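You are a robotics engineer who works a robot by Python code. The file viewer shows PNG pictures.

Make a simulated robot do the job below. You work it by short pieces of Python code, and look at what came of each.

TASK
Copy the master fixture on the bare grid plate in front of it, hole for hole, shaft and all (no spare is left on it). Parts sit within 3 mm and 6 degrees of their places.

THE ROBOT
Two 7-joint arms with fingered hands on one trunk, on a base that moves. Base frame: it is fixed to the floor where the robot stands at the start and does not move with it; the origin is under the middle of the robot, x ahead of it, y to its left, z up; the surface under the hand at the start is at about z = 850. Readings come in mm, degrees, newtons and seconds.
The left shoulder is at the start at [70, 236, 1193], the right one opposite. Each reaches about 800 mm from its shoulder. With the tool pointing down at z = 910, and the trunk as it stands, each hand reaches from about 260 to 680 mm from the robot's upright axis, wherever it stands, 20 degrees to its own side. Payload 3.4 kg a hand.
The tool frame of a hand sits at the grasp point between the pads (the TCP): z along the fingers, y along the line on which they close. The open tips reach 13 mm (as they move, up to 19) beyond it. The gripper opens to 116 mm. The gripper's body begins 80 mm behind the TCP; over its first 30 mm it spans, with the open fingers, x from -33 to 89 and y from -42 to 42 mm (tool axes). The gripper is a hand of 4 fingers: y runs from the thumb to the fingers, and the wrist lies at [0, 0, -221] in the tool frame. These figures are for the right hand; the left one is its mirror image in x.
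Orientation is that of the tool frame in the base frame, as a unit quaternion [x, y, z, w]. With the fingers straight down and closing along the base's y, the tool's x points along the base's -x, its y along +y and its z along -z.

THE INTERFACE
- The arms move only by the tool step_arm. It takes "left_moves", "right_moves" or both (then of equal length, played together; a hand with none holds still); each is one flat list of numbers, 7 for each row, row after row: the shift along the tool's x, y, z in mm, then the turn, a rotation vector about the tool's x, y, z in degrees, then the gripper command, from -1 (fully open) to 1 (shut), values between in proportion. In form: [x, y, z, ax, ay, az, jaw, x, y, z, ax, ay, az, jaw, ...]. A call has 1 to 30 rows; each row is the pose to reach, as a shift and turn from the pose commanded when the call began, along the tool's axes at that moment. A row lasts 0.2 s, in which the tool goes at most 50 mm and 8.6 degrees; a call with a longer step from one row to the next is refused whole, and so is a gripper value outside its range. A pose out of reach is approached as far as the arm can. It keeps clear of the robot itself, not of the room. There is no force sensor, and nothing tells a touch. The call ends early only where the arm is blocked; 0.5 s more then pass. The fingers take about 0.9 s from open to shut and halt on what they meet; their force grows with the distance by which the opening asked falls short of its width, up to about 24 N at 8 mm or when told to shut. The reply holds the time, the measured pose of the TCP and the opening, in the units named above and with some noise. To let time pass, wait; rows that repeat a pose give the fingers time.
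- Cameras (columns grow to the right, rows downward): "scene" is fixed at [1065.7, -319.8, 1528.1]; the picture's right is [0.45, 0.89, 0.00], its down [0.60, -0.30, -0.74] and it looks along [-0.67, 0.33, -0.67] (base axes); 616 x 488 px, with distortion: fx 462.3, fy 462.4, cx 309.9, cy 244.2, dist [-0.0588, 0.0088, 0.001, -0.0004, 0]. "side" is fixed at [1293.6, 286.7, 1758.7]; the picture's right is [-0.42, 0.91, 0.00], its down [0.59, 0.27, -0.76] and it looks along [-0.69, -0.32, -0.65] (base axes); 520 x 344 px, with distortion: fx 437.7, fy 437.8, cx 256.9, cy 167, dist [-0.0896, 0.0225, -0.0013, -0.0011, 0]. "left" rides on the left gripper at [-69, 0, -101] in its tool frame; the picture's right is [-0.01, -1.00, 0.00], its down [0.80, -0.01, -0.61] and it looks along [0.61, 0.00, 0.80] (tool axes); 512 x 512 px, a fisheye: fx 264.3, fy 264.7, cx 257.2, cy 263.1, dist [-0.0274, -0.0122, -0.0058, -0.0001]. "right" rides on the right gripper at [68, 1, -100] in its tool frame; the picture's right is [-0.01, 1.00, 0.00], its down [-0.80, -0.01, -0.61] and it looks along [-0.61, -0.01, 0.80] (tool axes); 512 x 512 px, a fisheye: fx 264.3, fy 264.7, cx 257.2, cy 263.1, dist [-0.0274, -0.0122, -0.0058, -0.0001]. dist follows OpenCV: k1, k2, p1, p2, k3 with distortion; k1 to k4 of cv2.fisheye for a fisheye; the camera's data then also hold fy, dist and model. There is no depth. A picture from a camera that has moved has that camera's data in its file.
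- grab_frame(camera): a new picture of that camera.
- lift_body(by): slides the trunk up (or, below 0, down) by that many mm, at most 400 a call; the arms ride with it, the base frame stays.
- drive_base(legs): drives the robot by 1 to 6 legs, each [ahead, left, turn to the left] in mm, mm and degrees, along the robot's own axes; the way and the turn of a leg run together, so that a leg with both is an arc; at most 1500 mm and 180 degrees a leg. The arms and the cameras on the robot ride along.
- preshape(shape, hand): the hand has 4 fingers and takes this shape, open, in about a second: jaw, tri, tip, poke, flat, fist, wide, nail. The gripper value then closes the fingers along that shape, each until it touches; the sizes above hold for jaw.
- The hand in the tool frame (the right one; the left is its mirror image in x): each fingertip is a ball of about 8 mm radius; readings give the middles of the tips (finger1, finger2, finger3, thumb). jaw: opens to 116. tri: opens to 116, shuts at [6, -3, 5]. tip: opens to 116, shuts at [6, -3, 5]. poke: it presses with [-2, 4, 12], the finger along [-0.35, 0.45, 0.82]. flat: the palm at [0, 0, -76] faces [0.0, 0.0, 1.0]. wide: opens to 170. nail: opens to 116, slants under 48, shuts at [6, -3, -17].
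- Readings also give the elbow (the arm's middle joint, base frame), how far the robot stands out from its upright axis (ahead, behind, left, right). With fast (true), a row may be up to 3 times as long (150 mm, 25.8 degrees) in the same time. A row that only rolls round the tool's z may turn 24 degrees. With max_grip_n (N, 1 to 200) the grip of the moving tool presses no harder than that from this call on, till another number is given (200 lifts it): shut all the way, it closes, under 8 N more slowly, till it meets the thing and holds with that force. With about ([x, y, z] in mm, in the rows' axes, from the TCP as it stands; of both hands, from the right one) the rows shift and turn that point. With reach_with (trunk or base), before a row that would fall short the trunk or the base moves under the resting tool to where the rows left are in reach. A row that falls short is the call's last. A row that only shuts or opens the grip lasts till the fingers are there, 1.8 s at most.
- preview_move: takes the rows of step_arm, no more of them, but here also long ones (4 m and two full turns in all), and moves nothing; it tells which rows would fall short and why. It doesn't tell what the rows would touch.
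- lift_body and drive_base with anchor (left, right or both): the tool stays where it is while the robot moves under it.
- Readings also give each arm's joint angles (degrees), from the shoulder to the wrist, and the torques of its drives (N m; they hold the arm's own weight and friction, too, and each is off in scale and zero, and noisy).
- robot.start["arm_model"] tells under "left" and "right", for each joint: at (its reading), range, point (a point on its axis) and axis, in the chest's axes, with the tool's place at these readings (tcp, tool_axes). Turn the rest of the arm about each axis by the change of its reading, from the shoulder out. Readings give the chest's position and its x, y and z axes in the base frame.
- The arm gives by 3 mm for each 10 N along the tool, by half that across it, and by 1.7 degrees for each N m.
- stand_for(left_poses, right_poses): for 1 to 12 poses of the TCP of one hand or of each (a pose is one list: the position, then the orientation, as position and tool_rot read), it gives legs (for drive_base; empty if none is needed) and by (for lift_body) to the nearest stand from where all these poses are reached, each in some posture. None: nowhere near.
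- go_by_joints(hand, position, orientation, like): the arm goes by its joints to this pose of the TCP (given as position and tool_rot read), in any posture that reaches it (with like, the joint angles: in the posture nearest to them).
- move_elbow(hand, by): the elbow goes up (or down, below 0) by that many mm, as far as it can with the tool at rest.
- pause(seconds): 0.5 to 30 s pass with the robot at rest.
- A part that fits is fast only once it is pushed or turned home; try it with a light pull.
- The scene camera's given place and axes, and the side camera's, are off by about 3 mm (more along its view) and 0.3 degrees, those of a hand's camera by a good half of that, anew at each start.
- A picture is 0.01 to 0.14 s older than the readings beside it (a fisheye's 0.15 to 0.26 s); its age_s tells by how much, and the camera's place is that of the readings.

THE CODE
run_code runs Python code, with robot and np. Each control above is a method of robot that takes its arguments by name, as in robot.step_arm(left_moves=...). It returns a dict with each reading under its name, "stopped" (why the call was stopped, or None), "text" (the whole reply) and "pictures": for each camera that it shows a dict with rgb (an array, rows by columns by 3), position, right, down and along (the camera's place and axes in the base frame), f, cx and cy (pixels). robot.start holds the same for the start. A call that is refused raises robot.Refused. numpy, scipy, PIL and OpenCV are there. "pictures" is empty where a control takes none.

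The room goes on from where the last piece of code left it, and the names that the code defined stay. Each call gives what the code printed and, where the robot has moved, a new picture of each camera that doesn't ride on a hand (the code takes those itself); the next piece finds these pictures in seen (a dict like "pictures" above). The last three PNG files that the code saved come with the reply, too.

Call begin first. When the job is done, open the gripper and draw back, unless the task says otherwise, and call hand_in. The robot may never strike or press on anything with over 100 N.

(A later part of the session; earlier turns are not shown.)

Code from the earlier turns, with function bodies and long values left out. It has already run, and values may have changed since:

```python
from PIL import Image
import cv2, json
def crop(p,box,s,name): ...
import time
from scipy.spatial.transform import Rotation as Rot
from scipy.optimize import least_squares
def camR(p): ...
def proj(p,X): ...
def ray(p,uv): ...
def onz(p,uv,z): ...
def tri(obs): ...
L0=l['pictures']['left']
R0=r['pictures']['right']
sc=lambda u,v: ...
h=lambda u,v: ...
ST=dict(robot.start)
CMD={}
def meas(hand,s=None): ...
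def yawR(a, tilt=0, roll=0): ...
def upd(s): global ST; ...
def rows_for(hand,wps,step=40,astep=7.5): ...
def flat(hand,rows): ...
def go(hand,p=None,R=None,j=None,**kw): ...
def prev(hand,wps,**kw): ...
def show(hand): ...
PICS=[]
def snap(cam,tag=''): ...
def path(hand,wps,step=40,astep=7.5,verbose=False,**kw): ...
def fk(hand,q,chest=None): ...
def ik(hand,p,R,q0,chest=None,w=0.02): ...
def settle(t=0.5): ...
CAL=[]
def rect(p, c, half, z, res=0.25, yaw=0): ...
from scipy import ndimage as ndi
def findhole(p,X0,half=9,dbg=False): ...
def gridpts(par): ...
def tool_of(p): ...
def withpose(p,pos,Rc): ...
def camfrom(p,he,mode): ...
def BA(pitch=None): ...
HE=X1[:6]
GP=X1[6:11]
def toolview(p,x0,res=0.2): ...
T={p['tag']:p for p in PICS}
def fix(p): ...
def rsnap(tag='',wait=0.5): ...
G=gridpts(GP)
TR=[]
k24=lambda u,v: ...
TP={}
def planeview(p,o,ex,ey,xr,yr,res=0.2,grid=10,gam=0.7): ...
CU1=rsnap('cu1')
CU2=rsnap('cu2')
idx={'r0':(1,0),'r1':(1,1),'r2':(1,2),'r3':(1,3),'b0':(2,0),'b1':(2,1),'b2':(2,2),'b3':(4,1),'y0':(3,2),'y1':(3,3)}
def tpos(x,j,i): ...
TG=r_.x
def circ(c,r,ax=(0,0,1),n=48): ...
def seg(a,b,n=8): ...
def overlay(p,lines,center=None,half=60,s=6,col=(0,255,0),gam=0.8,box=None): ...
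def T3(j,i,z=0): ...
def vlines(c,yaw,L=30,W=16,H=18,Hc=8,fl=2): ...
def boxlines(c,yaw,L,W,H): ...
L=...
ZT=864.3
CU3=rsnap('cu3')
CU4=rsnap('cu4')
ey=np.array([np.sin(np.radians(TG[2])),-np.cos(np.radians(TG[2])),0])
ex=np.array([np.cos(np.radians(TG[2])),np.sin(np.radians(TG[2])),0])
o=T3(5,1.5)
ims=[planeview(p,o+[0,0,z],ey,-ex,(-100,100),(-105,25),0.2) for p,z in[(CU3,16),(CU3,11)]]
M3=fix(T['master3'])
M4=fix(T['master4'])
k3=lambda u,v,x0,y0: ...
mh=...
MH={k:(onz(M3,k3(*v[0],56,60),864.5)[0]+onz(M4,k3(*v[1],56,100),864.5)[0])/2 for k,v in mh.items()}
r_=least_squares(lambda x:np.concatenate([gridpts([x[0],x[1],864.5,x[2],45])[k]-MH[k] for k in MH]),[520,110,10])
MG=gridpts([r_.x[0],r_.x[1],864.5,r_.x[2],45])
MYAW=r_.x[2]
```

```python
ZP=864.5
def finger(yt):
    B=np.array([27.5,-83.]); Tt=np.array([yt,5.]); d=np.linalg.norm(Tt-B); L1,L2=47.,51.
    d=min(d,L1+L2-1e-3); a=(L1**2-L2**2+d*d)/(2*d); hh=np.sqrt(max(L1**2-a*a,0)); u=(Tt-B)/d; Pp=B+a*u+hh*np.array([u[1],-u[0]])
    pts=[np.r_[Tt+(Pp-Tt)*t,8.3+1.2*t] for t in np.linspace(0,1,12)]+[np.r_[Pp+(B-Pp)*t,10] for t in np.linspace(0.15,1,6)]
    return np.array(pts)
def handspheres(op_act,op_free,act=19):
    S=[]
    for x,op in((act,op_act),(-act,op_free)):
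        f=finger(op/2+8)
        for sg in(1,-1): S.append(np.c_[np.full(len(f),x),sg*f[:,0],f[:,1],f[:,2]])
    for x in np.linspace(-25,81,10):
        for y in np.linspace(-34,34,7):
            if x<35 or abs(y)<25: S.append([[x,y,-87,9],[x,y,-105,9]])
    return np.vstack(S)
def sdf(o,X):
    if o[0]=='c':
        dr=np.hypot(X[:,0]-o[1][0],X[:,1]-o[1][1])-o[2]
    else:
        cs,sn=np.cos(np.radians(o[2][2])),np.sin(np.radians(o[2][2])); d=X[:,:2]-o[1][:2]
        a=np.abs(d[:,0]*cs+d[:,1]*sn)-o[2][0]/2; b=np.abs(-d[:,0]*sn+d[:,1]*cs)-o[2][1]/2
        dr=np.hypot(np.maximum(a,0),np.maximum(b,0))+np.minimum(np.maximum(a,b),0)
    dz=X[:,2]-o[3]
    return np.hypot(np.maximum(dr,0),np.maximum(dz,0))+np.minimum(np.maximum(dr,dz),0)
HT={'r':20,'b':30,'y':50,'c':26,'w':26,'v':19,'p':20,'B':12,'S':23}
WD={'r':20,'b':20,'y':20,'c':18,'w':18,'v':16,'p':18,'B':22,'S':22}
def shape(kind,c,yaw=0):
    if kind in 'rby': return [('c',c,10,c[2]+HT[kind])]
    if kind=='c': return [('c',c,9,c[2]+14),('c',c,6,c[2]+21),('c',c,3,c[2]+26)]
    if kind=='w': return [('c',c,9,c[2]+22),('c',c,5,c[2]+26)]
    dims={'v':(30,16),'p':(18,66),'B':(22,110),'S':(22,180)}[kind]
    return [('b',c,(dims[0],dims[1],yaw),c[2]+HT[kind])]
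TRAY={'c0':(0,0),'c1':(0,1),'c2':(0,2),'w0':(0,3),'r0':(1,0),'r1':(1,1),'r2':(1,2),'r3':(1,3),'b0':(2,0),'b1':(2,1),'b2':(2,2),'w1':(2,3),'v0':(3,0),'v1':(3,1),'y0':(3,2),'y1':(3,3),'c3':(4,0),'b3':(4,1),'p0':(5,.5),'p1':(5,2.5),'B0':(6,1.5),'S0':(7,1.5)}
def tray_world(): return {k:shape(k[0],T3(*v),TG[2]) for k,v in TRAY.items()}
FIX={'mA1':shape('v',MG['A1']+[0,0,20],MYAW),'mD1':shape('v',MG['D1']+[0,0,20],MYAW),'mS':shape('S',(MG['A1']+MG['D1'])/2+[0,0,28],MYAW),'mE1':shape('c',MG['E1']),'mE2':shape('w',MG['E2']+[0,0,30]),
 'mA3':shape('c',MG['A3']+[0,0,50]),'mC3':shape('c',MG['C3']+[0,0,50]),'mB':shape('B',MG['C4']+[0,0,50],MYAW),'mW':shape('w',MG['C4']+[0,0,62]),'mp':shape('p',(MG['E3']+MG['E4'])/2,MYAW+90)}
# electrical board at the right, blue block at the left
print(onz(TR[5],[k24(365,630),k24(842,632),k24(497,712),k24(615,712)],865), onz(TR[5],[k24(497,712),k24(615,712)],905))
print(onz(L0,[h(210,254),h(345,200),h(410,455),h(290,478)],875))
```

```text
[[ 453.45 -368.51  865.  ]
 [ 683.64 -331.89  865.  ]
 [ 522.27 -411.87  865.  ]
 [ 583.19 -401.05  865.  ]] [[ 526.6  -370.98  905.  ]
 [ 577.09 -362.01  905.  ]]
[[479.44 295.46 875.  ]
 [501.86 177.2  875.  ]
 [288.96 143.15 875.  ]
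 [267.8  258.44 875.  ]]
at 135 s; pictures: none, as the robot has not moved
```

```python
FIX['elec']=[('b',np.array([530,-450,0]),(400,180,9.5),868),('b',np.array([530,-470,0]),(400,180,9.5),915)]
FIX['blue']=[('b',np.array([385,218,0]),(220,122,9.5),880)]
GH={'r':13,'b':21,'y':36,'c':10.3,'w':13,'v':10.5}
ACT=np.array([19,0,5.])
def tcp_for(pt,R,act=ACT): return np.array(pt)-R.apply(act)
def clearance(pt,R,w,world,extra=8,act=ACT,ret=False,both=False):
    best=(1e9,None)
    for oa,of in ([(w+extra,w+extra),(w,w),(w,w-9)] if not both else [(w+extra,w+extra)]):
        S=handspheres(oa,of); X=tcp_for(pt,R,act)+R.apply(S[:,:3])
        for k,obs in world.items():
            for o in obs:
                if np.hypot(*(o[1][:2]-pt[:2]))>(200 if o[0]=='c' else 500): continue
                d=(sdf(o,X)-S[:,3]).min()
                if d<best[0]: best=(d,k)
    return best
def scan(pt,tilt,w,world,yaws,extra=8):
    return [(y,)+clearance(pt,yawR(y,tilt),w,world,extra) for y in yaws]
SEQ=[('r0','A1',0),('r1','D1',0),('c0','E1',0),('p0','BC2',0),('p1','E34',0),('r2','C3',0),('b0','B4',0),('b1','E2',0),('v0','A1',20),('v1','D1',20),('r3','B4',30),('y1','D4',0),('y0','A3',0),('b2','C3',20),('B0','C4',50),('w0','E2',30),('c1','A3',50),('c2','C3',50),('w1','C4',62),('S0','AD1',28)]
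def target(h,z):
    g=dict(G); g['BC2']=(G['B2']+G['C2'])/2; g['E34']=(G['E3']+G['E4'])/2; g['AD1']=(G['A1']+G['D1'])/2
    return np.r_[g[h][:2],ZP+z]
def simulate(seq,tilt=-25):
    W=tray_world(); W.update(FIX)
    for name,hole,z in seq:
        k=name[0]; src=T3(*TRAY[name]); dst=target(hole,z); del W[name]
        if k in GH:
            ya=np.arange(12,372,15) if k!='v' else [12,102,192,282]
            for lab,pt in(('pick',src),('put',dst)):
                res=[(y,)+clearance(pt+[0,0,GH[k]],yawR(y,tilt),WD[k] if k!='v' or y in(12,192) else 30,W) for y in ya]
                print(name,hole,lab,' '.join('%d:%d'%(y,min(c,99)) for y,c,_ in res))
        W['put_'+name]=shape(k,dst,GP[3]+(90 if hole=='E34' else 0))
simulate(SEQ)
```

```text
r0 A1 pick 12:-2 27:-9 42:-9 57:-8 72:0 87:0 102:-4 117:-7 132:-4 147:-1 162:-5 177:-2 192:-1 207:-2 222:-5 237:0 252:-4 267:-7 282:-4 297:0 312:0 327:-8 342:-9 357:-9
r0 A1 put 12:28 27:29 42:24 57:21 72:21 87:23 102:25 117:22 132:20 147:22 162:27 177:30 192:27 207:27 222:28 237:32 252:40 267:45 282:45 297:40 312:34 327:29 342:27 357:27
r1 D1 pick 12:-2 27:-9 42:-9 57:-8 72:0 87:0 102:-4 117:-7 132:-4 147:-1 162:-5 177:-2 192:-1 207:-2 222:-5 237:0 252:-4 267:-7 282:-4 297:0 312:0 327:-8 342:-9 357:-9
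r1 D1 put 12:78 27:80 42:78 57:76 72:76 87:74 102:57 117:50 132:52 147:51 162:61 177:80 192:76 207:72 222:73 237:69 252:53 267:47 282:49 297:48 312:56 327:73 342:72 357:73
c0 E1 pick 12:1 27:0 42:2 57:9 72:16 87:22 102:28 117:22 132:16 147:9 162:2 177:0 192:1 207:5 222:5 237:-2 252:-7 267:-3 282:2 297:-3 312:-7 327:-1 342:6 357:5
c0 E1 put 12:0 27:4 42:3 57:-1 72:-1 87:-1 102:0 117:-1 132:-1 147:-1 162:5 177:3 192:0 207:-2 222:1 237:7 252:14 267:21 282:27 297:20 312:13 327:6 342:0 357:-2
r2 C3 pick 12:-2 27:-9 42:-9 57:-8 72:0 87:0 102:-4 117:-7 132:-4 147:-1 162:-5 177:-2 192:-1 207:-2 222:-5 237:0 252:-4 267:-7 282:-4 297:0 312:0 327:-8 342:-9 357:-9
r2 C3 put 12:19 27:12 42:7 57:2 72:0 87:0 102:0 117:2 132:0 147:0 162:0 177:0 192:0 207:0 222:0 237:0 252:4 267:1 282:0 297:0 312:1 327:5 342:12 357:19
b0 B4 pick 12:-2 27:-3 42:0 57:6 72:2 87:0 102:-1 117:0 132:1 147:6 162:0 177:-3 192:-2 207:3 222:4 237:-1 252:-1 267:-1 282:-1 297:-1 312:-1 327:-1 342:4 357:2
b0 B4 put 12:26 27:33 42:40 57:43 72:38 87:31 102:24 117:20 132:18 147:19 162:18 177:18 192:14 207:13 222:15 237:18 252:15 267:12 282:14 297:21 312:22 327:19 342:18 357:20
b1 E2 pick 12:-2 27:-3 42:0 57:6 72:0 87:0 102:-1 117:0 132:1 147:6 162:0 177:-3 192:-2 207:1 222:0 237:-1 252:-1 267:-1 282:-1 297:-1 312:-1 327:-1 342:4 357:2
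b1 E2 put 12:9 27:8 42:8 57:8 72:6 87:3 102:2 117:3 132:4 147:4 162:2 177:4 192:8 207:4 222:2 237:5 252:4 267:2 282:2 297:4 312:7 327:8 342:8 357:8
v0 A1 pick 12:0 102:-2 192:0 282:-2
v0 A1 put 12:3 102:8 192:3 282:8
v1 D1 pick 12:-4 102:-7 192:-4 282:-7
v1 D1 put 12:3 102:8 192:3 282:8
r3 B4 pick 12:1 27:-3 42:-5 57:-2 72:0 87:-2 102:-1 117:-2 132:0 147:-2 162:-5 177:-3 192:1 207:-3 222:-5 237:-2 252:0 267:-2 282:-1 297:-2 312:0 327:-2 342:-5 357:-3
r3 B4 put 12:6 27:6 42:6 57:6 72:6 87:6 102:6 117:6 132:6 147:6 162:6 177:6 192:6 207:6 222:6 237:6 252:6 267:6 282:6 297:6 312:6 327:6 342:6 357:6
y1 D4 pick 12:-3 27:2 42:0 57:-6 72:-6 87:-6 102:-1 117:-6 132:-6 147:-6 162:1 177:2 192:-4 207:-6 222:-2 237:4 252:12 267:11 282:10 297:11 312:11 327:4 342:-2 357:-6
y1 D4 put 12:12 27:13 42:15 57:18 72:22 87:27 102:26 117:25 132:20 147:17 162:14 177:13 192:12 207:13 222:15 237:18 252:22 267:23 282:23 297:23 312:20 327:17 342:14 357:13
y0 A3 pick 12:17 27:16 42:18 57:13 72:8 87:5 102:4 117:6 132:9 147:13 162:13 177:13 192:14 207:13 222:13 237:13 252:9 267:6 282:4 297:5 312:9 327:13 342:19 357:22
y0 A3 put 12:7 27:13 42:18 57:12 72:9 87:11 102:18 117:26 132:24 147:23 162:25 177:25 192:16 207:10 222:9 237:13 252:18 267:11 282:6 297:4 312:9 327:13 342:8 357:4
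b2 C3 pick 12:2 27:2 42:5 57:11 72:17 87:23 102:29 117:23 132:17 147:10 162:5 177:2 192:2 207:5 222:9 237:3 252:2 267:3 282:7 297:3 312:2 327:3 342:9 357:5
b2 C3 put 12:7 27:6 42:10 57:14 72:9 87:6 102:8 117:14 132:14 147:14 162:12 177:14 192:14 207:13 222:12 237:14 252:14 267:14 282:7 297:6 312:10 327:14 342:9 357:6
w0 E2 pick 12:2 27:6 42:7 57:0 72:-5 87:-2 102:4 117:-2 132:-5 147:0 162:7 177:5 192:2 207:0 222:4 237:10 252:17 267:23 282:28 297:23 312:17 327:10 342:3 357:0
w0 E2 put 12:6 27:6 42:6 57:6 72:6 87:6 102:6 117:6 132:6 147:6 162:6 177:6 192:6 207:6 222:6 237:6 252:6 267:6 282:6 297:6 312:6 327:6 342:6 357:6
c1 A3 pick 12:1 27:0 42:2 57:9 72:16 87:22 102:28 117:22 132:16 147:9 162:2 177:0 192:1 207:5 222:5 237:-2 252:-7 267:-3 282:2 297:-3 312:-7 327:-1 342:6 357:5
c1 A3 put 12:4 27:4 42:4 57:4 72:4 87:4 102:4 117:4 132:4 147:4 162:4 177:4 192:4 207:4 222:4 237:4 252:4 267:4 282:4 297:4 312:4 327:4 342:4 357:4
c2 C3 pick 12:40 27:41 42:44 57:47 72:39 87:37 102:38 117:37 132:41 147:32 162:32 177:32 192:36 207:47 222:40 237:39 252:43 267:49 282:45 297:42 312:40 327:42 342:46 357:44
c2 C3 put 12:4 27:4 42:4 57:4 72:4 87:2 102:1 117:1 132:3 147:4 162:4 177:4 192:4 207:4 222:4 237:4 252:2 267:1 282:1 297:3 312:4 327:4 342:4 357:4
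w1 C4 pick 12:44 27:41 42:26 57:15 72:11 87:10 102:10 117:10 132:12 147:18 162:32 177:42 192:45 207:41 222:34 237:35 252:34 267:41 282:43 297:40 312:39 327:40 342:44 357:46
w1 C4 put 12:4 27:4 42:4 57:4 72:5 87:5 102:6 117:5 132:5 147:4 162:4 177:4 192:4 207:4 222:4 237:4 252:5 267:5 282:6 297:5 312:5 327:4 342:4 357:4
at 135 s; pictures: none, as the robot has not moved
```

```python
import itertools, functools
SLOTS={'A1r':('r','A1',0,[]),'D1r':('r','D1',0,[]),'E1c':('c','E1',0,[]),'BC2p':('p','BC2',0,[]),'E34p':('p','E34',0,[]),'C3r':('r','C3',0,[]),'B4b':('b','B4',0,[]),'E2b':('b','E2',0,[]),
'A1v':('v','A1',20,['A1r']),'D1v':('v','D1',20,['D1r']),'B4r':('r','B4',30,['B4b']),'D4y':('y','D4',0,[]),'A3y':('y','A3',0,[]),'C3b':('b','C3',20,['C3r']),'C4B':('B','C4',50,['B4r','D4y']),
'E2w':('w','E2',30,['E2b']),'A3c':('c','A3',50,['A3y']),'C3c':('c','C3',50,['C3b']),'C4w':('w','C4',62,['C4B']),'AD1S':('S','AD1',28,['A1v','D1v'])}
SN=list(SLOTS); TN=list(TRAY)
def slotshape(s):
    k,hh,z,_=SLOTS[s]; return shape(k,target(hh,z),GP[3]+(90 if hh=='E34' else 0))
OPTS={'r':[(t,g) for t in(-25,-35) for g in(14,)],'b':[(t,g) for t in(-25,-35) for g in(18,24)],'y':[(t,g) for t in(-25,-35) for g in(25,40)],'c':[(t,10.3) for t in(-25,-35)],'w':[(t,13) for t in(-25,-35)],'v':[(t,11) for t in(-25,-35)],'p':[(0,13)],'B':[(0,9.5)],'S':[(0,11)]}
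YA=[y for y in np.arange(-3,318,15)]
def clrvec(pt,R,w,objs,act,both):
    out=np.full(len(objs),99.)
    for oa,of in ([(w+7,w+7),(w,w-9)] if not both else [(w+7,w+7)]):
        S=handspheres(oa,of); X=tcp_for(pt,R,act)+R.apply(S[:,:3])
        for i,obs in enumerate(objs):
            for o in obs: out[i]=min(out[i],(sdf(o,X)-S[:,3]).min())
    return out
handspheres=functools.lru_cache(None)(handspheres)
TW=tray_world(); FX=[o for v in FIX.values() for o in v]
PK={};PT={}
t0=time.time()
def yaws_for(k,base): 
    if k=='v': return [base+90*i for i in range(4)]
    if k in 'pBS': return [base+90,base+270]
    return YA
def wid(k,i): return 30 if (k=='v' and i%2==1) else WD[k]
for n in TN:
    k=n[0]
    for op in OPTS[k]:
        ya=yaws_for(k,TG[2]); act=ACT if k not in 'pBS' else np.array([0,0,5.])
        M_=np.array([clrvec(T3(*TRAY[n])+[0,0,op[1]],yawR(y,op[0]),wid(k,i),[TW[m] for m in TN]+[FX],act,k in 'pBS') for i,y in enumerate(ya)])
        M_[:,TN.index(n)]=99; PK[n,op]=(ya,M_)
for s_ in SN:
    k,hh,z,_=SLOTS[s_]
    for op in OPTS[k]:
        ya=yaws_for(k,GP[3]-(90 if hh=='E34' else 0)); act=ACT if k not in 'pBS' else np.array([0,0,5.])
        M_=np.array([clrvec(target(hh,z)+[0,0,op[1]],yawR(y,op[0]),wid(k,i),[slotshape(m) for m in SN]+[FX],act,k in 'pBS') for i,y in enumerate(ya)])
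        for m in SN:
            if SLOTS[m][1]==hh or (s_=='C4B' and m in('B4r','D4y','B4b')): M_[:,SN.index(m)]=99
        PT[s_,op]=(ya,M_)
print(time.time()-t0)
def stepscore(n,s_,intray,placed):
    k=n[0]; best=None
    tm=np.r_[intray,True]; pm=np.r_[placed,True]
    for op in OPTS[k]:
        ya,A=PK[n,op]; yb,B=PT[s_,op]; a=A[:,tm].min(1); b=B[:,pm].min(1)
        if k=='v': cands=[(min(a[i],b[j]),a[i],b[j],ya[i],yb[j]) for i in range(4) for j in range(4) if i%2==j%2]; c=max(cands)
        else: i=a.argmax(); j=b.argmax(); c=(min(a[i],b[j]),a[i],b[j],ya[i],yb[j])
        cost=np.exp(-c[1]/2.5)+np.exp(-c[2]/2.5)+(0.02 if op[0]==-35 else 0)
        if best is None or cost<best[0]: best=(cost,op)+c
    return best
def search(done=(),beam=150):
    it=np.ones(len(TN),bool); pl=np.zeros(len(SN),bool)
    for n,s_ in done: it[TN.index(n)]=False; pl[SN.index(s_)]=True
    states=[(0,it,pl,[])]
    for d in range(len(SN)-len(done)):
        new={}
        for cost,it,pl,hist in states:
            for si,s_ in enumerate(SN):
                if pl[si] or any(not pl[SN.index(q)] for q in SLOTS[s_][3]): continue
                for ti,n in enumerate(TN):
                    if not it[ti] or n[0]!=SLOTS[s_][0]: continue
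                    b=stepscore(n,s_,it,pl); it2=it.copy(); it2[ti]=False; pl2=pl.copy(); pl2[si]=True; key=(it2.tobytes(),pl2.tobytes())
                    if key not in new or new[key][0]>cost+b[0]: new[key]=(cost+b[0],it2,pl2,hist+[(n,s_,b)])
        # look-ahead: cost of the slots left, given what is placed
        cache={}
        def la(pl):
            key=pl.tobytes()
            if key not in cache:
                pm=np.r_[pl,True]; cache[key]=sum(min(np.exp(-PT[s_,op][1][:,pm].min(1).max()/2.5) for op in OPTS[SLOTS[s_][0]]) for si,s_ in enumerate(SN) if not pl[si])
            return cache[key]
        states=sorted(new.values(),key=lambda v:v[0]+la(v[2]))[:beam]
    return states[0]
best=search(beam=120); print(best[0],time.time()-t0)
for n,s_,b in best[3]: print(n,s_,b[1],np.round(b[3:],1))
```

```text
10.931973695755005
1.9162912811759292 14.191938877105713
y0 A3y (-25, 40) [ 11.9  60.  132.  282. ]
b3 B4b (-25, 24) [ 12.6  29.4 162.  312. ]
b2 E2b (-35, 24) [  9.5  99.  252.   -3. ]
w0 E2w (-35, 13) [ 10.  99. 162.  -3.]
r2 A1r (-35, 14) [  7.5  33.8 132.   27. ]
c2 E1c (-25, 10.3) [ 16.4  20.5 252.  192. ]
r3 D1r (-25, 14) [ 15.   17.5 162.  117. ]
c1 A3c (-35, 10.3) [  8.2  54.7 162.  147. ]
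p0 BC2p (0, 13) [  2.9  29.1 281.7 100.5]
r1 C3r (-25, 14) [  6.5  11.  162.   -3. ]
b0 C3b (-25, 24) [  7.8  31.8  57.  192. ]
r0 B4r (-25, 14) [ 17.6  20.7  42.  312. ]
c3 C3c (-25, 10.3) [ 14.1  37.1  12.  237. ]
v0 D1v (-25, 11) [ 13.6  14.5 101.7 100.5]
v1 A1v (-25, 11) [26.4 22.6 11.7 10.5]
S0 AD1S (0, 11) [  0.3  14.9 281.7 280.5]
p1 E34p (0, 13) [  2.9  25.8 101.7  10.5]
y1 D4y (-25, 40) [ 34.   23.6  12.  297. ]
B0 C4B (0, 9.5) [ 95.1   8.9 101.7 100.5]
w1 C4w (-25, 13) [ 36.7  22.4 177.   42. ]
at 135 s; pictures: none, as the robot has not moved
```

```python
c5=fix(CAL[5]); c0=fix(CAL[2]); c8=fix(CAL[9])
Image.fromarray(np.hstack([c5['rgb'],c8['rgb'],c0['rgb']])).save('a.png')
crop(R0,(200,0,440,160),4,'b.png')
print('table edge',onz(L0,[h(290,490),h(600,447),h(900,425)],851))
```

```text
table edge [[ 239.03  274.56  851.  ]
 [ 284.85  -18.49  851.  ]
 [ 333.47 -342.52  851.  ]]
at 135 s; pictures: a.png, b.png
```

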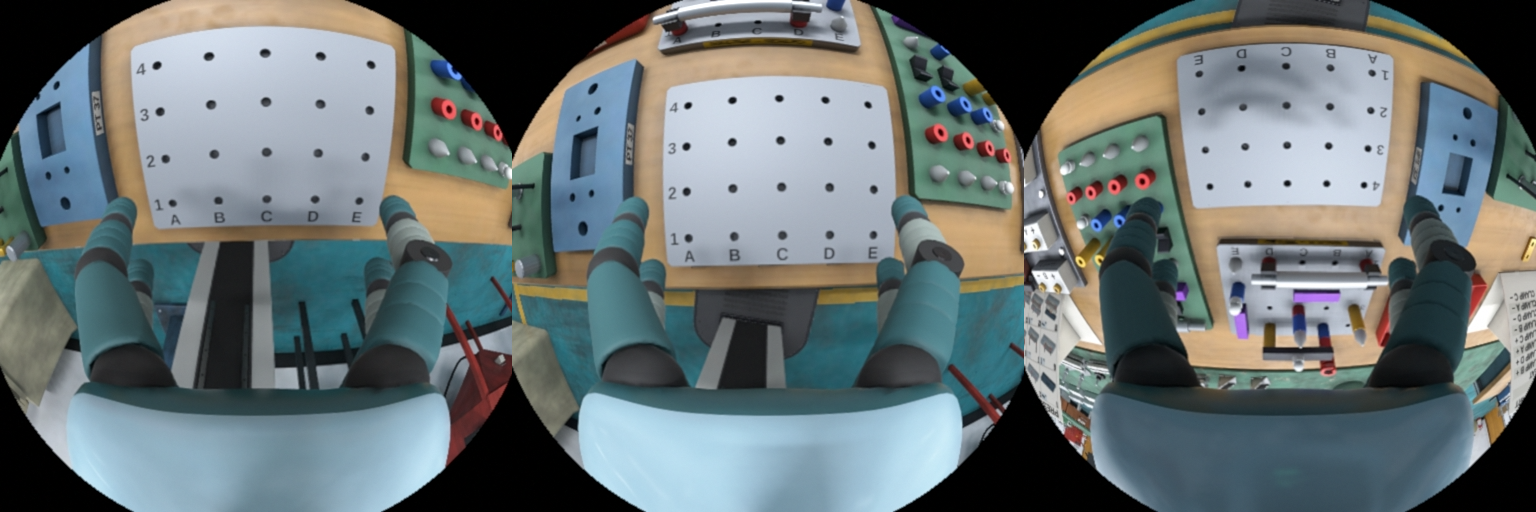

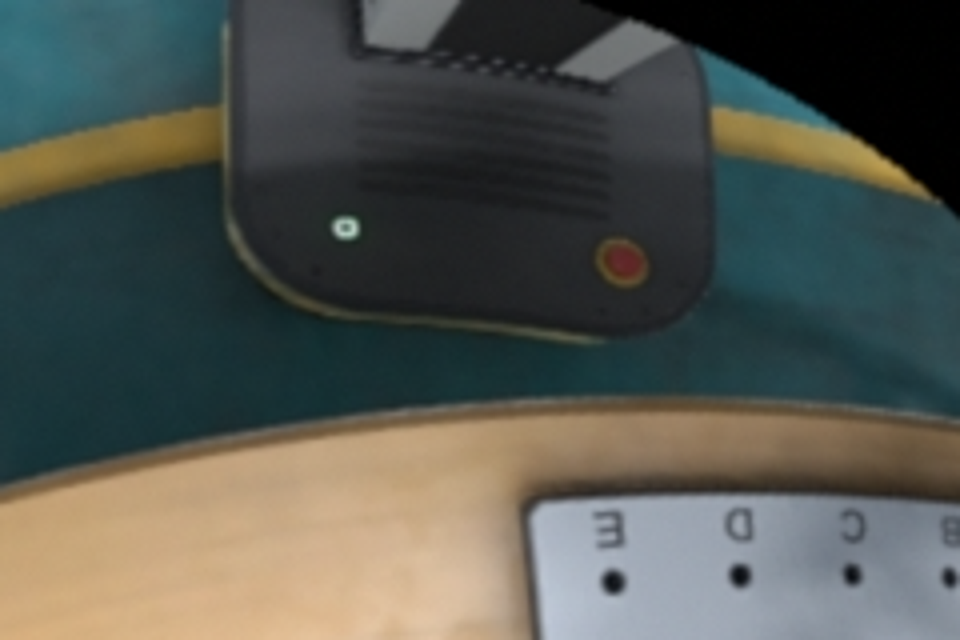

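```python
k4=lambda u,v:(200+u/4,v/4)
X,e=tri([(R0,k4(364,48)),(c8,(782-512,326))]); print('column foot right',X,e)
X2,e=tri([(R0,k4(608,84)),(c8,(718-512,317))]); print('column foot left',X2,e)
for z in (X[2],200,300): print(z,onz(R0,[k4(340,318),k4(600,342),k4(230,200),k4(712,260)],z))
print(robot.stand_for(right_poses=[[735,-167,875]+[float(v) for v in yawR(101.7).as_quat()]]))
```

```text
column foot right [ -48.59 -105.18  277.97] [array([ 0., -0.]), array([ 0., -0.])]
column foot left [-72.98 124.56 227.59] [array([ 0.6, -0.7]), array([ 0.7, -1. ])]
277.9670854718357 [[ 226.92 -127.53  277.97]
 [ 224.16   93.27  277.97]
 [ 117.89 -214.77  277.97]
 [ 118.91  197.77  277.97]]
200 [[ 222.33 -119.72  200.  ]
 [ 219.34  120.16  200.  ]
 [ 103.88 -214.5   200.  ]
 [ 104.99  233.69  200.  ]]
300 [[ 228.21 -129.74  300.  ]
 [ 225.53   85.67  300.  ]
 [ 121.85 -214.85  300.  ]
 [ 122.84  187.62  300.  ]]
{'stopped': None, 'text': 'legs: [[225.0, 0.0, 0.0]]\nby: 0.0', 'legs': [[225.0, 0.0, 0.0]], 'by': 0.0, 'pictures': {}}
at 135 s; pictures: scene, side
```

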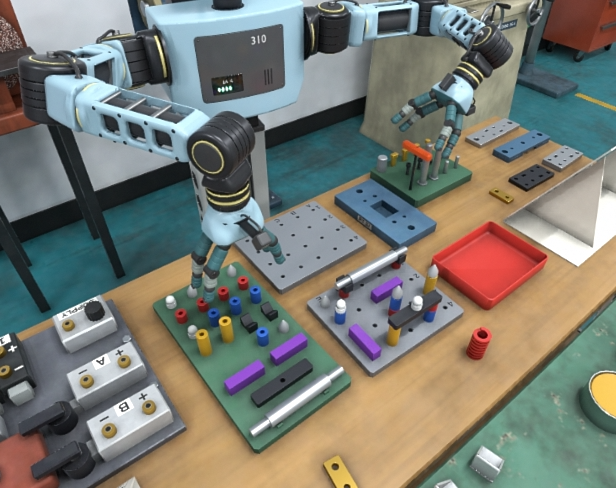

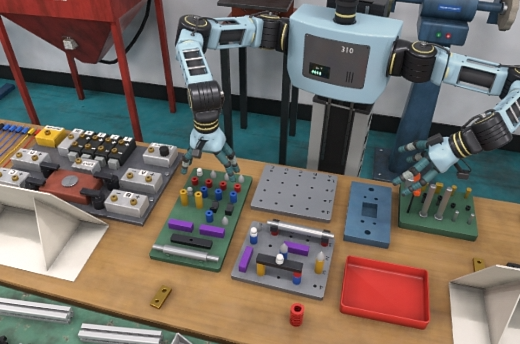

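```python
go('right',[450,-250,1020],yawR(100,0))
t=prev('right',[([300,-400,990],yawR(40,0),None)]); print(t)
if 'every row' in t:
    go('right',[300,-400,990],yawR(40,0)); p=rsnap('under'); crop(p,(0,0,512,400),2.2,'a.png'); show('right')
```

```text
every row is in reach
right fingertips at the last pose, as now bent (base frame): [[240.0, -362.0, 985.0], [269.0, -338.0, 985.0], [354.0, -439.0, 986.0], [325.0, -463.0, 985.0]]
right pos [ 295.7 -400.8  991.1] err [-4.3 -0.8  1.1] rot err [0.11 0.04 0.13] open 116.1 q [122.8, 110.2, -112.1, 133.7, -91.6, 104.0, 75.4]
at 141 s; pictures: scene, side, a.png
```

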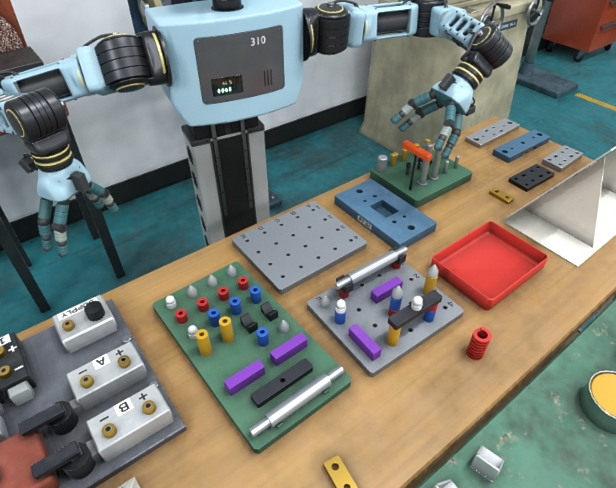

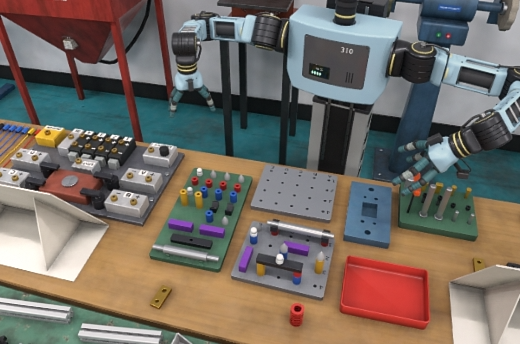

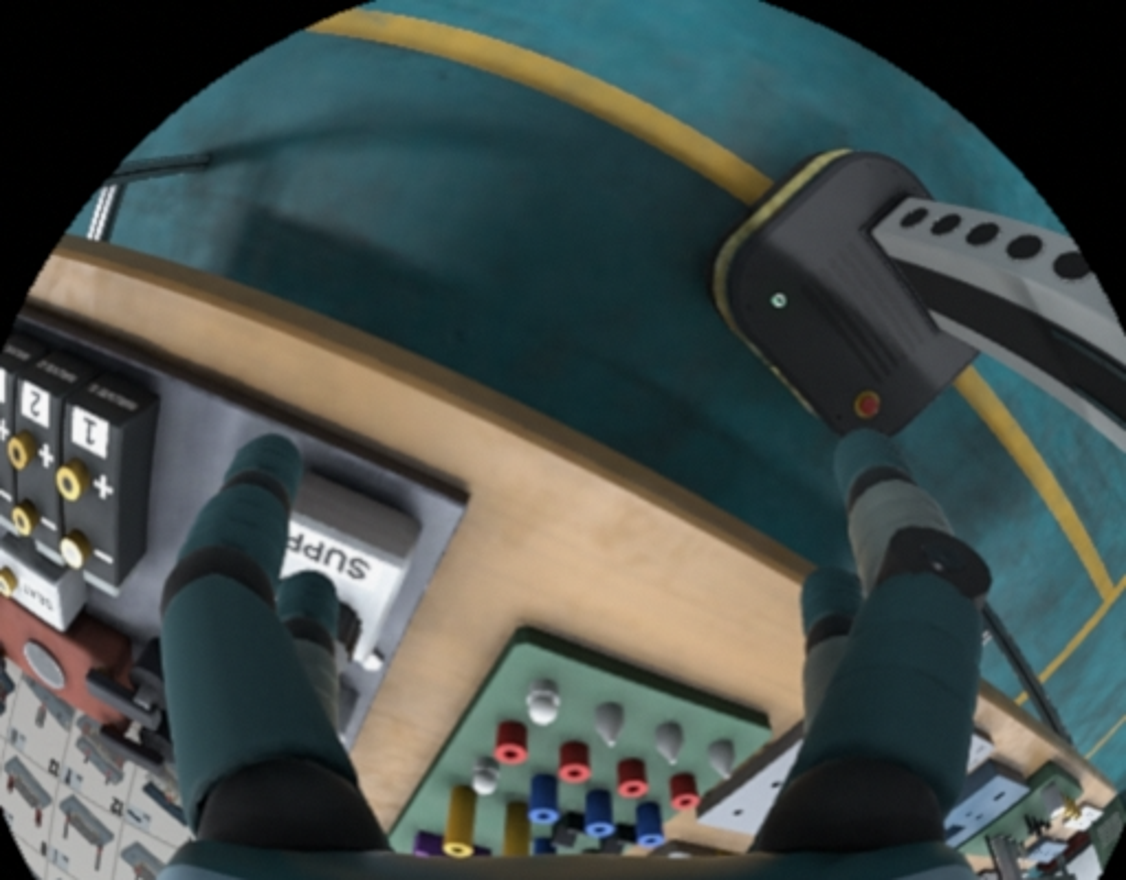

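```python
go('right',[450,-250,1020],yawR(100,0)); show('right')
def reach_ok(pt,R,bx=0,act=ACT):
    w=tcp_for(pt,R,act)+R.apply([0,0,-221]); sh=np.array([70+bx,-236,1150])
    d=np.linalg.norm(w-sh); return 270<d<545 and w[0]>bx+255
for (n,op),(ya,M_) in PK.items():
    if n[0] in 'pBS': continue
    for i,y in enumerate(ya):
        if not reach_ok(T3(*TRAY[n])+[0,0,op[1]],yawR(y,op[0])): M_[i,-1]=-20
for (s_,op),(ya,M_) in PT.items():
    k,hh,z,_=SLOTS[s_]
    if k in 'pBS': continue
    for i,y in enumerate(ya):
        if not reach_ok(target(hh,z)+[0,0,op[1]],yawR(y,op[0])): M_[i,-1]=-20
SLOTS['AD1S']=('S','AD1',28,['A1v','D1v','C4B'])
best=search(beam=300); print(best[0])
for n,s_,b in best[3]: print(n,s_,b[1],np.round(b[3:],1))
```

```text
right pos [ 446.9 -250.5 1021.3] err [-3.1 -0.5  1.3] rot err [-0.09  0.07  0.14] open 116.1 q [116.9, 59.3, -111.9, 110.2, -77.0, 86.9, 37.9]
9.775811855693956
y0 A3y (-25, 40) [ 11.6  60.   72.  282. ]
b2 E2b (-35, 24) [  9.5  99.  252.   72. ]
w0 E2w (-35, 13) [ 10.  99. 162.  72.]
r2 A1r (-35, 14) [  7.5  30.1 132.  102. ]
c2 E1c (-25, 10.3) [ 16.4  20.5 252.  192. ]
b1 B4b (-35, 24) [  9.2  21.2  42.  312. ]
r1 D1r (-25, 14) [  8.3  17.5 252.  117. ]
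c1 A3c (-25, 10.3) [ 22.8  54.7 267.  147. ]
p1 BC2p (0, 13) [  2.9  29.1 101.7 100.5]
r0 C3r (-35, 14) [  9.9  14.1 192.   -3. ]
b3 C3b (-25, 24) [ 11.8  31.8  42.  192. ]
p0 E34p (0, 13) [  2.9  25.8 281.7  10.5]
y1 D4y (-25, 40) [ 34.   27.5  12.  297. ]
r3 B4r (-25, 14) [ 28.5  20.7 192.  312. ]
v1 A1v (-25, 11) [ 13.6  27.8 281.7 100.5]
B0 C4B (0, 9.5) [ -5.4  13.2 281.7 100.5]
w1 C4w (-25, 13) [46.3 25.8 -3.  57. ]
c3 C3c (-25, 10.3) [ 20.1  20.5  12.  192. ]
v0 D1v (-25, 11) [ 26.4  13.3  11.7 190.5]
S0 AD1S (0, 11) [ 99.   14.9 101.7 280.5]
at 143 s; pictures: scene, side
```

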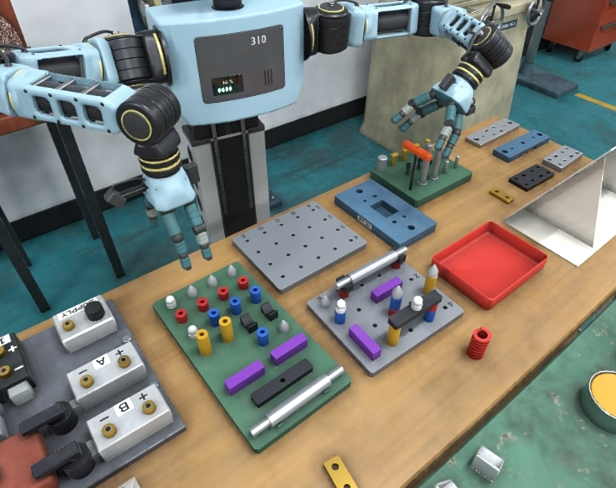

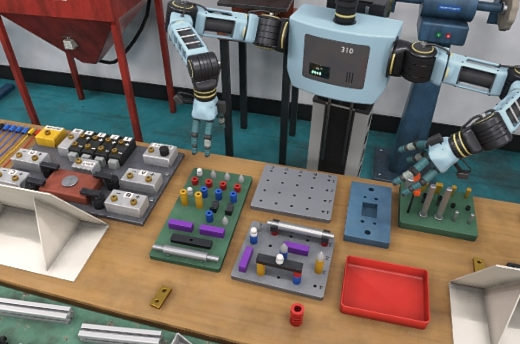

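```python
SLOTS['AD1S']=('S','AD1',28,['A1v','D1v']); SLOTS['C4B']=('B','C4',50,['B4r','D4y','AD1S'])
def jaw_for(op): return 1-op/57.5
def actpos(act=ACT):
    p,R=meas('right'); return p+R.apply(act)
def goA(pt,R=None,j=None,act=ACT,**kw):
    R=R or CMD['right'][1]; return go('right',tcp_for(pt,R,act),R,j,**kw)
def servo(pt,R=None,act=ACT,tol=0.3,n=4,axes=(1,1,1),v=True):
    R=R or CMD['right'][1]; pt=np.array(pt,float)
    for i in range(n):
        e=(actpos(act)-pt)*axes
        if v: print('  servo err',e,'cmd off',CMD['right'][0]+R.apply(act)-pt)
        if np.abs(e).max()<tol: break
        path('right',[(CMD['right'][0]-e*0.8,R,None),(None,None,None)])
    return e
R=yawR(72,-25); src=T3(*TRAY['y0']); print(src)
print(prev('right',[(tcp_for(src+[0,0,110],R),R,jaw_for(28)),(tcp_for(src+[0,0,38],R),R,None)]))
goA(src+[0,0,110],R,jaw_for(28)); goA(src+[0,0,70],step=15); servo(src+[0,0,70],n=5)
p=rsnap('hover'); show('right')
L=[circ(src+[0,0,50],10),circ(src+[0,0,50],4),circ(src,10)]
Image.fromarray(overlay(p,L,src+[0,0,50],70,7)).save('a.png')
```

```text
[ 567.23 -224.79  864.3 ]
every row is in reach
right fingertips at the last pose, as now bent (base frame): [[502.0, -205.0, 903.0], [512.0, -172.0, 920.0], [638.0, -212.0, 920.0], [627.0, -245.0, 904.0]]
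  servo err [-2.19 -0.99  1.15] cmd off [0. 0. 0.]
  servo err [0.21 0.81 0.45] cmd off [ 1.75  0.8  -0.92]
  servo err [-0.59 -1.09 -0.55] cmd off [ 1.59  0.15 -1.29]
  servo err [-0.99  0.61 -1.15] cmd off [ 2.06  1.03 -0.85]
  servo err [ 0.51 -1.49  1.75] cmd off [2.85 0.54 0.07]
right pos [ 571.3 -210.6  946.8] err [-3.04 -1.91  1.27] rot err [-0.06 -0.16 -0.03] open 28.1 q [98.2, 49.4, -108.9, 81.7, -64.3, 60.1, 42.0]
at 149 s; pictures: scene, side, a.png
```

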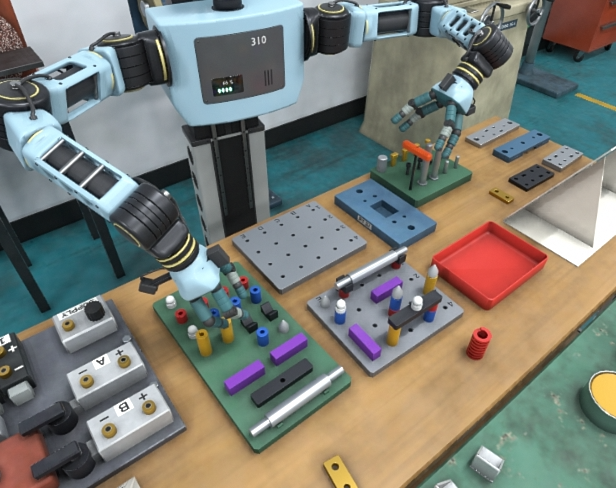

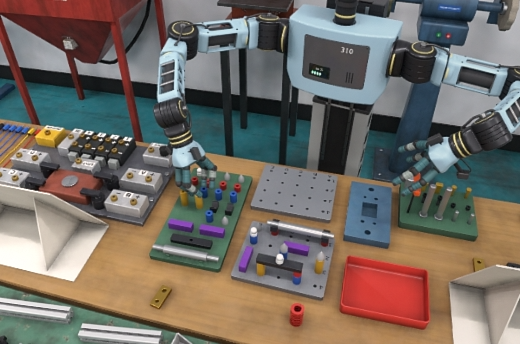

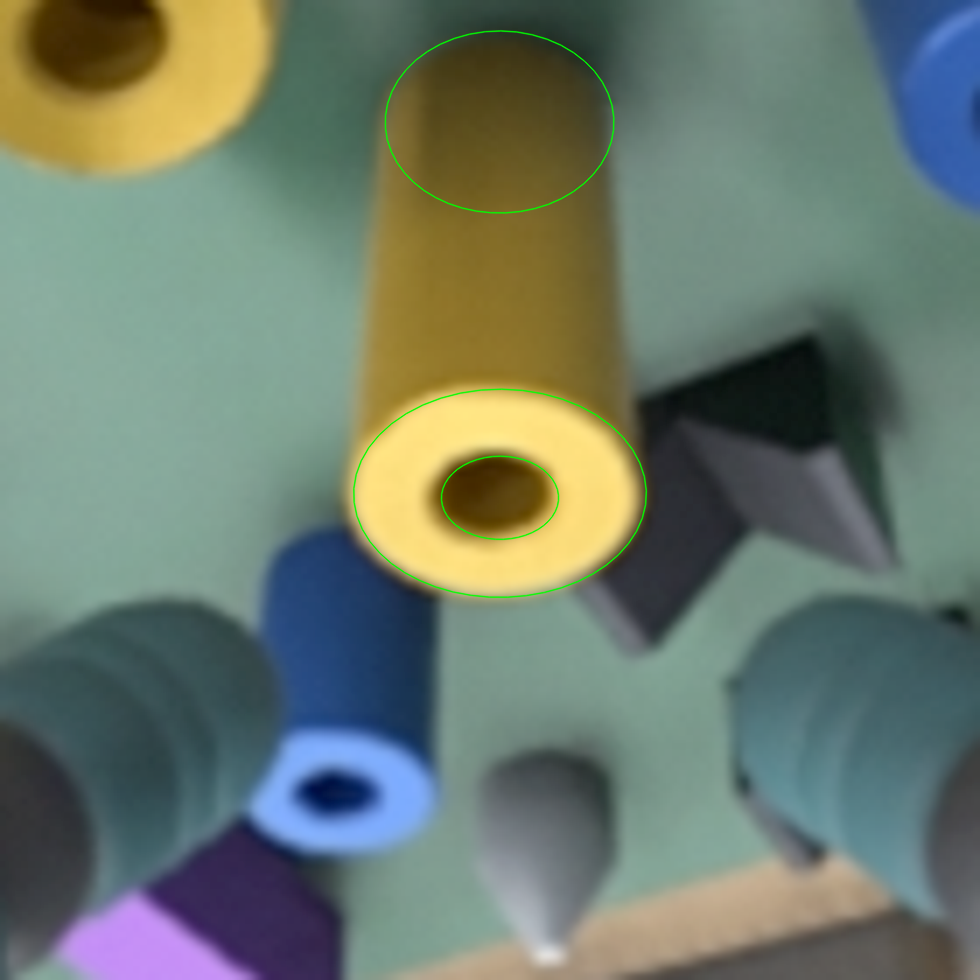

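```python
def lab(p): 
    if 'lab' not in p: p['lab']=cv2.cvtColor(p['rgb'].astype(np.float32)/255,cv2.COLOR_RGB2Lab)
    return p['lab']
def topcen(p,X0):
    im,X=rect(p,X0,14,X0[2]); g=im.astype(float); m=(g[...,0]>190)&(g[...,2]<170)
    lb,n=ndi.label(m); k=1+np.argmax(ndi.sum(m,lb,range(1,n+1))); m=ndi.binary_fill_holes(lb==k); return X[m].mean(0)
top=src+[0,0,50]
def test(tag):
    p=rsnap('t',0); print(tag,'cmd',CMD['right'][0]+R.apply(ACT)-src,'meas',actpos()-src,'img',(topcen(p,top)-top)[:2],'given',p['position']-PICS[-1]['position'],ST['chest position'],ST['time'])
for i in range(4): settle(); test('pause')
for i in range(3): path('right',[(None,None,None)]*2); test('hold')
for d in ([0.5,0,0],[0.5,0,0],[0.5,0,0],[0,0.5,0],[0,0.5,0],[0,0.5,0],[0,0,-1],[0,0,-1],[0,0,-1]):
    path('right',[(CMD['right'][0]+d,None,None)]); test('step'); settle(); test('  pause')
```

```text
pause cmd [ 2.44  1.74 68.67] meas [-0.57 -0.09 69.94] img [ 0.35 -0.29] given [0. 0. 0.] [3.3, -0.5, 1187.9] 149.2
pause cmd [ 2.44  1.74 68.67] meas [-0.57 -0.19 69.94] img [ 0.35 -0.37] given [0. 0. 0.] [3.3, -0.5, 1187.9] 149.7
pause cmd [ 2.44  1.74 68.67] meas [-0.57 -0.09 69.94] img [ 0.34 -0.33] given [0. 0. 0.] [3.3, -0.5, 1187.9] 150.2
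pause cmd [ 2.44  1.74 68.67] meas [-0.57 -0.19 69.94] img [ 0.35 -0.37] given [0. 0. 0.] [3.3, -0.5, 1187.9] 150.7
hold cmd [ 2.44  1.74 68.67] meas [-0.57 -0.09 69.94] img [ 0.34 -0.29] given [0. 0. 0.] [3.3, -0.5, 1187.9] 151.2
hold cmd [ 2.44  1.74 68.67] meas [-0.57 -0.19 69.94] img [ 0.34 -0.36] given [0. 0. 0.] [3.3, -0.5, 1187.9] 151.7
hold cmd [ 2.44  1.74 68.67] meas [-0.57 -0.19 69.94] img [ 0.34 -0.38] given [0. 0. 0.] [3.3, -0.5, 1187.9] 152.2
step cmd [ 2.94  1.74 68.67] meas [ 0.63  0.01 69.34] img [ 1.34 -0.72] given [0. 0. 0.] [3.4, -0.5, 1187.9] 152.8
  pause cmd [ 2.94  1.74 68.67] meas [ 0.53  0.11 69.24] img [ 0.27 -0.62] given [0. 0. 0.] [3.3, -0.5, 1187.9] 153.3
step cmd [ 3.44  1.74 68.67] meas [ 0.33  0.11 69.64] img [ 0.17 -0.24] given [0. 0. 0.] [3.3, -0.5, 1187.9] 153.8
  pause cmd [ 3.44  1.74 68.67] meas [ 0.33  0.11 69.74] img [ 0.27 -0.54] given [0. 0. 0.] [3.3, -0.5, 1187.9] 154.3
step cmd [ 3.94  1.74 68.67] meas [ 0.93 -0.39 69.34] img [ 0.75 -1.38] given [0. 0. 0.] [3.3, -0.5, 1187.9] 154.7
  pause cmd [ 3.94  1.74 68.67] meas [ 0.93 -0.39 69.44] img [ 0.27 -0.33] given [0. 0. 0.] [3.3, -0.5, 1187.9] 155.2
step cmd [ 3.94  2.24 68.67] meas [ 0.93 -0.39 69.54] img [ 0.36 -0.57] given [0. 0. 0.] [3.3, -0.5, 1187.9] 155.5
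  pause cmd [ 3.94  2.24 68.67] meas [ 0.93 -0.49 69.54] img [ 0.34 -0.68] given [0. 0. 0.] [3.3, -0.5, 1187.9] 156.0
step cmd [ 3.94  2.74 68.67] meas [ 0.73  2.41 70.34] img [-0.   1.8] given [0. 0. 0.] [3.3, -0.5, 1187.9] 156.8
  pause cmd [ 3.94  2.74 68.67] meas [ 0.63  2.51 70.24] img [-0.1   1.78] given [0. 0. 0.] [3.3, -0.5, 1187.9] 157.3
step cmd [ 3.94  3.24 68.67] meas [ 0.63  2.51 70.24] img [-0.06  1.74] given [0. 0. 0.] [3.3, -0.5, 1187.9] 157.5
  pause cmd [ 3.94  3.24 68.67] meas [ 0.73  2.41 70.24] img [0.03 1.64] given [0. 0. 0.] [3.3, -0.5, 1187.9] 158.0
step cmd [ 3.94  3.24 67.67] meas [ 0.63  2.51 70.14] img [-0.09  1.64] given [0. 0. 0.] [3.3, -0.5, 1187.9] 158.4
  pause cmd [ 3.94  3.24 67.67] meas [ 1.03  1.71 68.94] img [0.36 0.38] given [0. 0. 0.] [3.3, -0.5, 1187.9] 158.9
step cmd [ 3.94  3.24 66.67] meas [ 0.83  2.91 68.34] img [0.16 1.66] given [0. 0. 0.] [3.3, -0.5, 1187.9] 159.9
  pause cmd [ 3.94  3.24 66.67] meas [ 0.83  2.91 68.44] img [0.33 1.44] given [0. 0. 0.] [3.3, -0.5, 1187.9] 160.4
step cmd [ 3.94  3.24 65.67] meas [ 0.93  1.31 66.64] img [ 0.53 -0.52] given [0. 0. 0.] [3.3, -0.5, 1187.9] 161.2
  pause cmd [ 3.94  3.24 65.67] meas [ 0.93  1.31 66.84] img [ 0.68 -0.46] given [0. 0. 0.] [3.3, -0.5, 1187.9] 161.7
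at 162 s; pictures: scene, side
```

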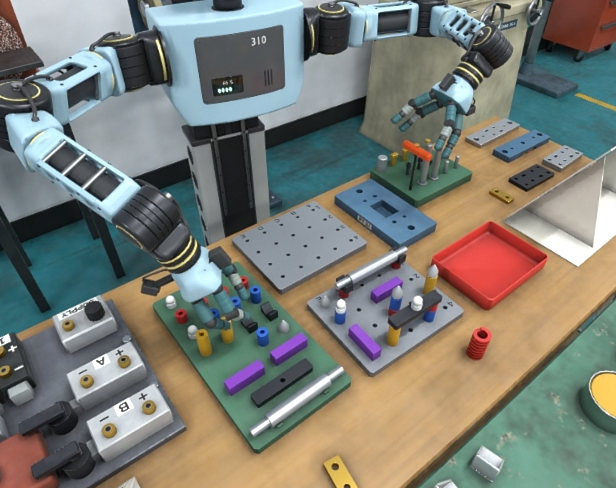

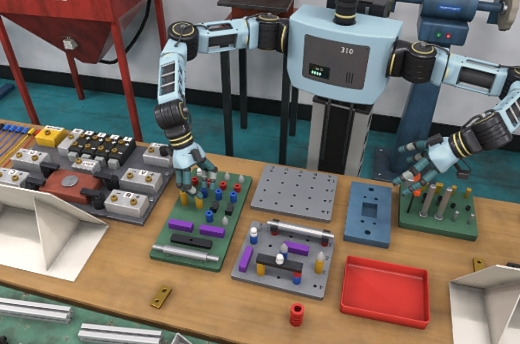

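```python
def toolcam(p): return withpose(p,HE[:3],Rot.from_rotvec(HE[3:]))
def setpose(p,tp,tR):
    q=withpose(p,tp+tR.apply(HE[:3]),tR*Rot.from_rotvec(HE[3:6])); q['tool']=(tp,tR); return q
def hidden(Xt,ops,margin=1.5):
    # points (tool frame) hidden behind fingers
    S=handspheres(round(ops[0]),round(ops[1]))[:72]; c=HE[:3]; d=Xt-c; Ln=np.linalg.norm(d,axis=1); d=d/Ln[:,None]
    v=S[:,:3]-c; t=d@v.T; dist=np.sqrt(np.maximum((v**2).sum(1)[None]-t*t,0))
    return ((dist<S[:,3][None]+margin)&(t<Ln[:,None]+6)).any(1)
def edgefit(p,model,x0,sig,search=(5,3,2,2),ops=None,wmin=1.5,ret=False):
    # model(x) -> list of polylines in the tool frame
    q=toolcam(p); Lb=cv2.GaussianBlur(lab(p),(0,0),0.6); x=np.array(x0,float); x0=x.copy(); sig=np.array(sig,float)
    for sr in search:
        Ls=model(x); P_=np.vstack(Ls); uv=proj(q,P_); tg=np.vstack([np.gradient(proj(q,L),axis=0) for L in Ls]); tg/=np.linalg.norm(tg,axis=1)[:,None]+1e-9
        nr=np.c_[-tg[:,1],tg[:,0]]; ts=np.arange(-sr-.5,sr+.51,0.25)
        S=(uv[:,None]+ts[None,:,None]*nr[:,None]).astype(np.float32)
        V=cv2.remap(Lb,S[...,0],S[...,1],cv2.INTER_CUBIC); g=np.linalg.norm(V[:,4:]-V[:,:-4],axis=2); tt=ts[2:-2]
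        gw=g*np.exp(-0.5*(tt/(sr*1.0))**2); k=gw.argmax(1); 
        for _ in range(6):
            ii=np.arange(len(k)); k=np.clip(k,1,len(tt)-2); k=k+(g[ii,k+1]>g[ii,k]).astype(int)-((g[ii,k-1]>g[ii,k])&(g[ii,k+1]<=g[ii,k])).astype(int)
        ok=(k>0)&(k<len(tt)-1); k=np.clip(k,1,len(tt)-2); a,b,c=g[ii,k-1],g[ii,k],g[ii,k+1]
        off=tt[k]+0.25*np.clip(0.5*(a-c)/np.minimum(a-2*b+c,-1e-6),-1,1)
        w=np.clip(b/8,0,1)*(b>wmin)*ok*(np.hypot(uv[:,0]-256,uv[:,1]-256)<250)*(uv[:,1]<378)
        if ops is not None: w=w*~hidden(P_,ops)
        tgt=uv+off[:,None]*nr
        def f(x): return np.r_[w*((proj(q,np.vstack(model(x)))-tgt)*nr).sum(1)/0.6,(x-x0)/sig]
        r=least_squares(f,x,loss='cauchy',f_scale=1.0); x=r.x
    res=((proj(q,np.vstack(model(x)))-tgt)*nr).sum(1)[w>0]
    return x,(len(res),round(float(np.median(np.abs(res))),2) if len(res) else None)
def pert(tp,tR,x): return tp+x[:3],Rot.from_rotvec(np.radians(x[3:6]))*tR
LEFT=set(TRAY)
def trayfeat(skip=(),near=None,rad=110):
    F=[]
    for k in TRAY:
        if k in skip: continue
        c=T3(*TRAY[k])
        if near is not None and np.hypot(*(c-near)[:2])>rad: continue
        if k in LEFT and k[0] in 'rby': F+=[(c+[0,0,HT[k[0]]],10.),(c+[0,0,HT[k[0]]],4.)]
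        if k not in LEFT and k[0] in 'rbycwv': F+=[(c,4.)]
    return F
def occluded(X,cam,world):
    t=np.linspace(0.03,0.7,40); Pp=(X[None]+t[:,None]*(cam-X)[None]); 
    return any((sdf(o,Pp)<1.5).any() for obs in world.values() for o in obs if o[3]>X[2]+3)
def locate(p,F,world,ops,v=True):
    tp,tR=p['meas']; F=[f for f in F if not occluded(f[0],p['position'],world)]
    C=[circ(c,1,n=33 if r>5 else 17)-c for c,r in F]
    def model(x):
        a,b=pert(tp,tR,x); Mi=b.as_matrix()
        return [(c+u*(r+(x[6] if r>5 else x[7]))-a)@Mi for (c,r),u in zip(F,C)]
    x,info=edgefit(p,model,np.zeros(8),[1.5,1.5,1.5,.07,.07,.07,.3,.3],ops=ops)
    a,b=pert(tp,tR,x)
    if v: print('  locate',len(F),x,info)
    return setpose(p,a,b)
def wtray(): return {k:v for k,v in tray_world().items() if k in LEFT}
for p in PICS[-18::2]:
    q=locate(p,trayfeat(near=src),wtray(),(28,28),v=False); a=q['tool'][0]+q['tool'][1].apply(ACT)
    c=p['cmd'][0]+p['cmd'][1].apply(ACT); m=p['meas'][0]+p['meas'][1].apply(ACT)
    print('true',a-src,'true-cmd',a-c,'meas-true',m-a)
q=locate(p,trayfeat(near=src),wtray(),(28,28))
Image.fromarray(overlay(q,[circ(c,r) for c,r in trayfeat(near=src)],box=(100,30,420,330),s=3.5)).save('a.png')
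```

```text
true [-0.93 -0.06 70.28] true-cmd [-3.88 -1.8   1.61] meas-true [ 1.56  0.07 -0.94]
true [ 0.21  0.44 69.57] true-cmd [-3.24 -1.29  0.91] meas-true [ 0.12 -0.33  0.07]
true [-0.    0.39 70.05] true-cmd [-3.94 -1.35  1.39] meas-true [ 0.93 -0.78 -0.71]
true [ 0.54 -0.12 69.9 ] true-cmd [-3.41 -2.35  1.23] meas-true [ 0.39 -0.27 -0.36]
true [ 0.77  0.67 70.33] true-cmd [-3.18 -2.07  1.67] meas-true [-0.04  1.74  0.01]
true [ 0.9   1.38 69.56] true-cmd [-3.04 -1.86  0.9 ] meas-true [-0.27  1.14  0.68]
true [ 0.89  1.38 69.58] true-cmd [-3.05 -1.86  1.91] meas-true [-0.27  1.13  0.56]
true [ 1.01  2.16 67.37] true-cmd [-2.93 -1.08  0.71] meas-true [-0.19  0.75  0.97]
true [ 0.45  1.88 66.66] true-cmd [-3.5  -1.35  1.  ] meas-true [ 0.48 -0.57 -0.02]
  locate 18 [-0.49  0.6  -0.01 -0.14 -0.02  0.04 -0.06 -0.05] (360, 0.19)
at 162 s; pictures: a.png
```

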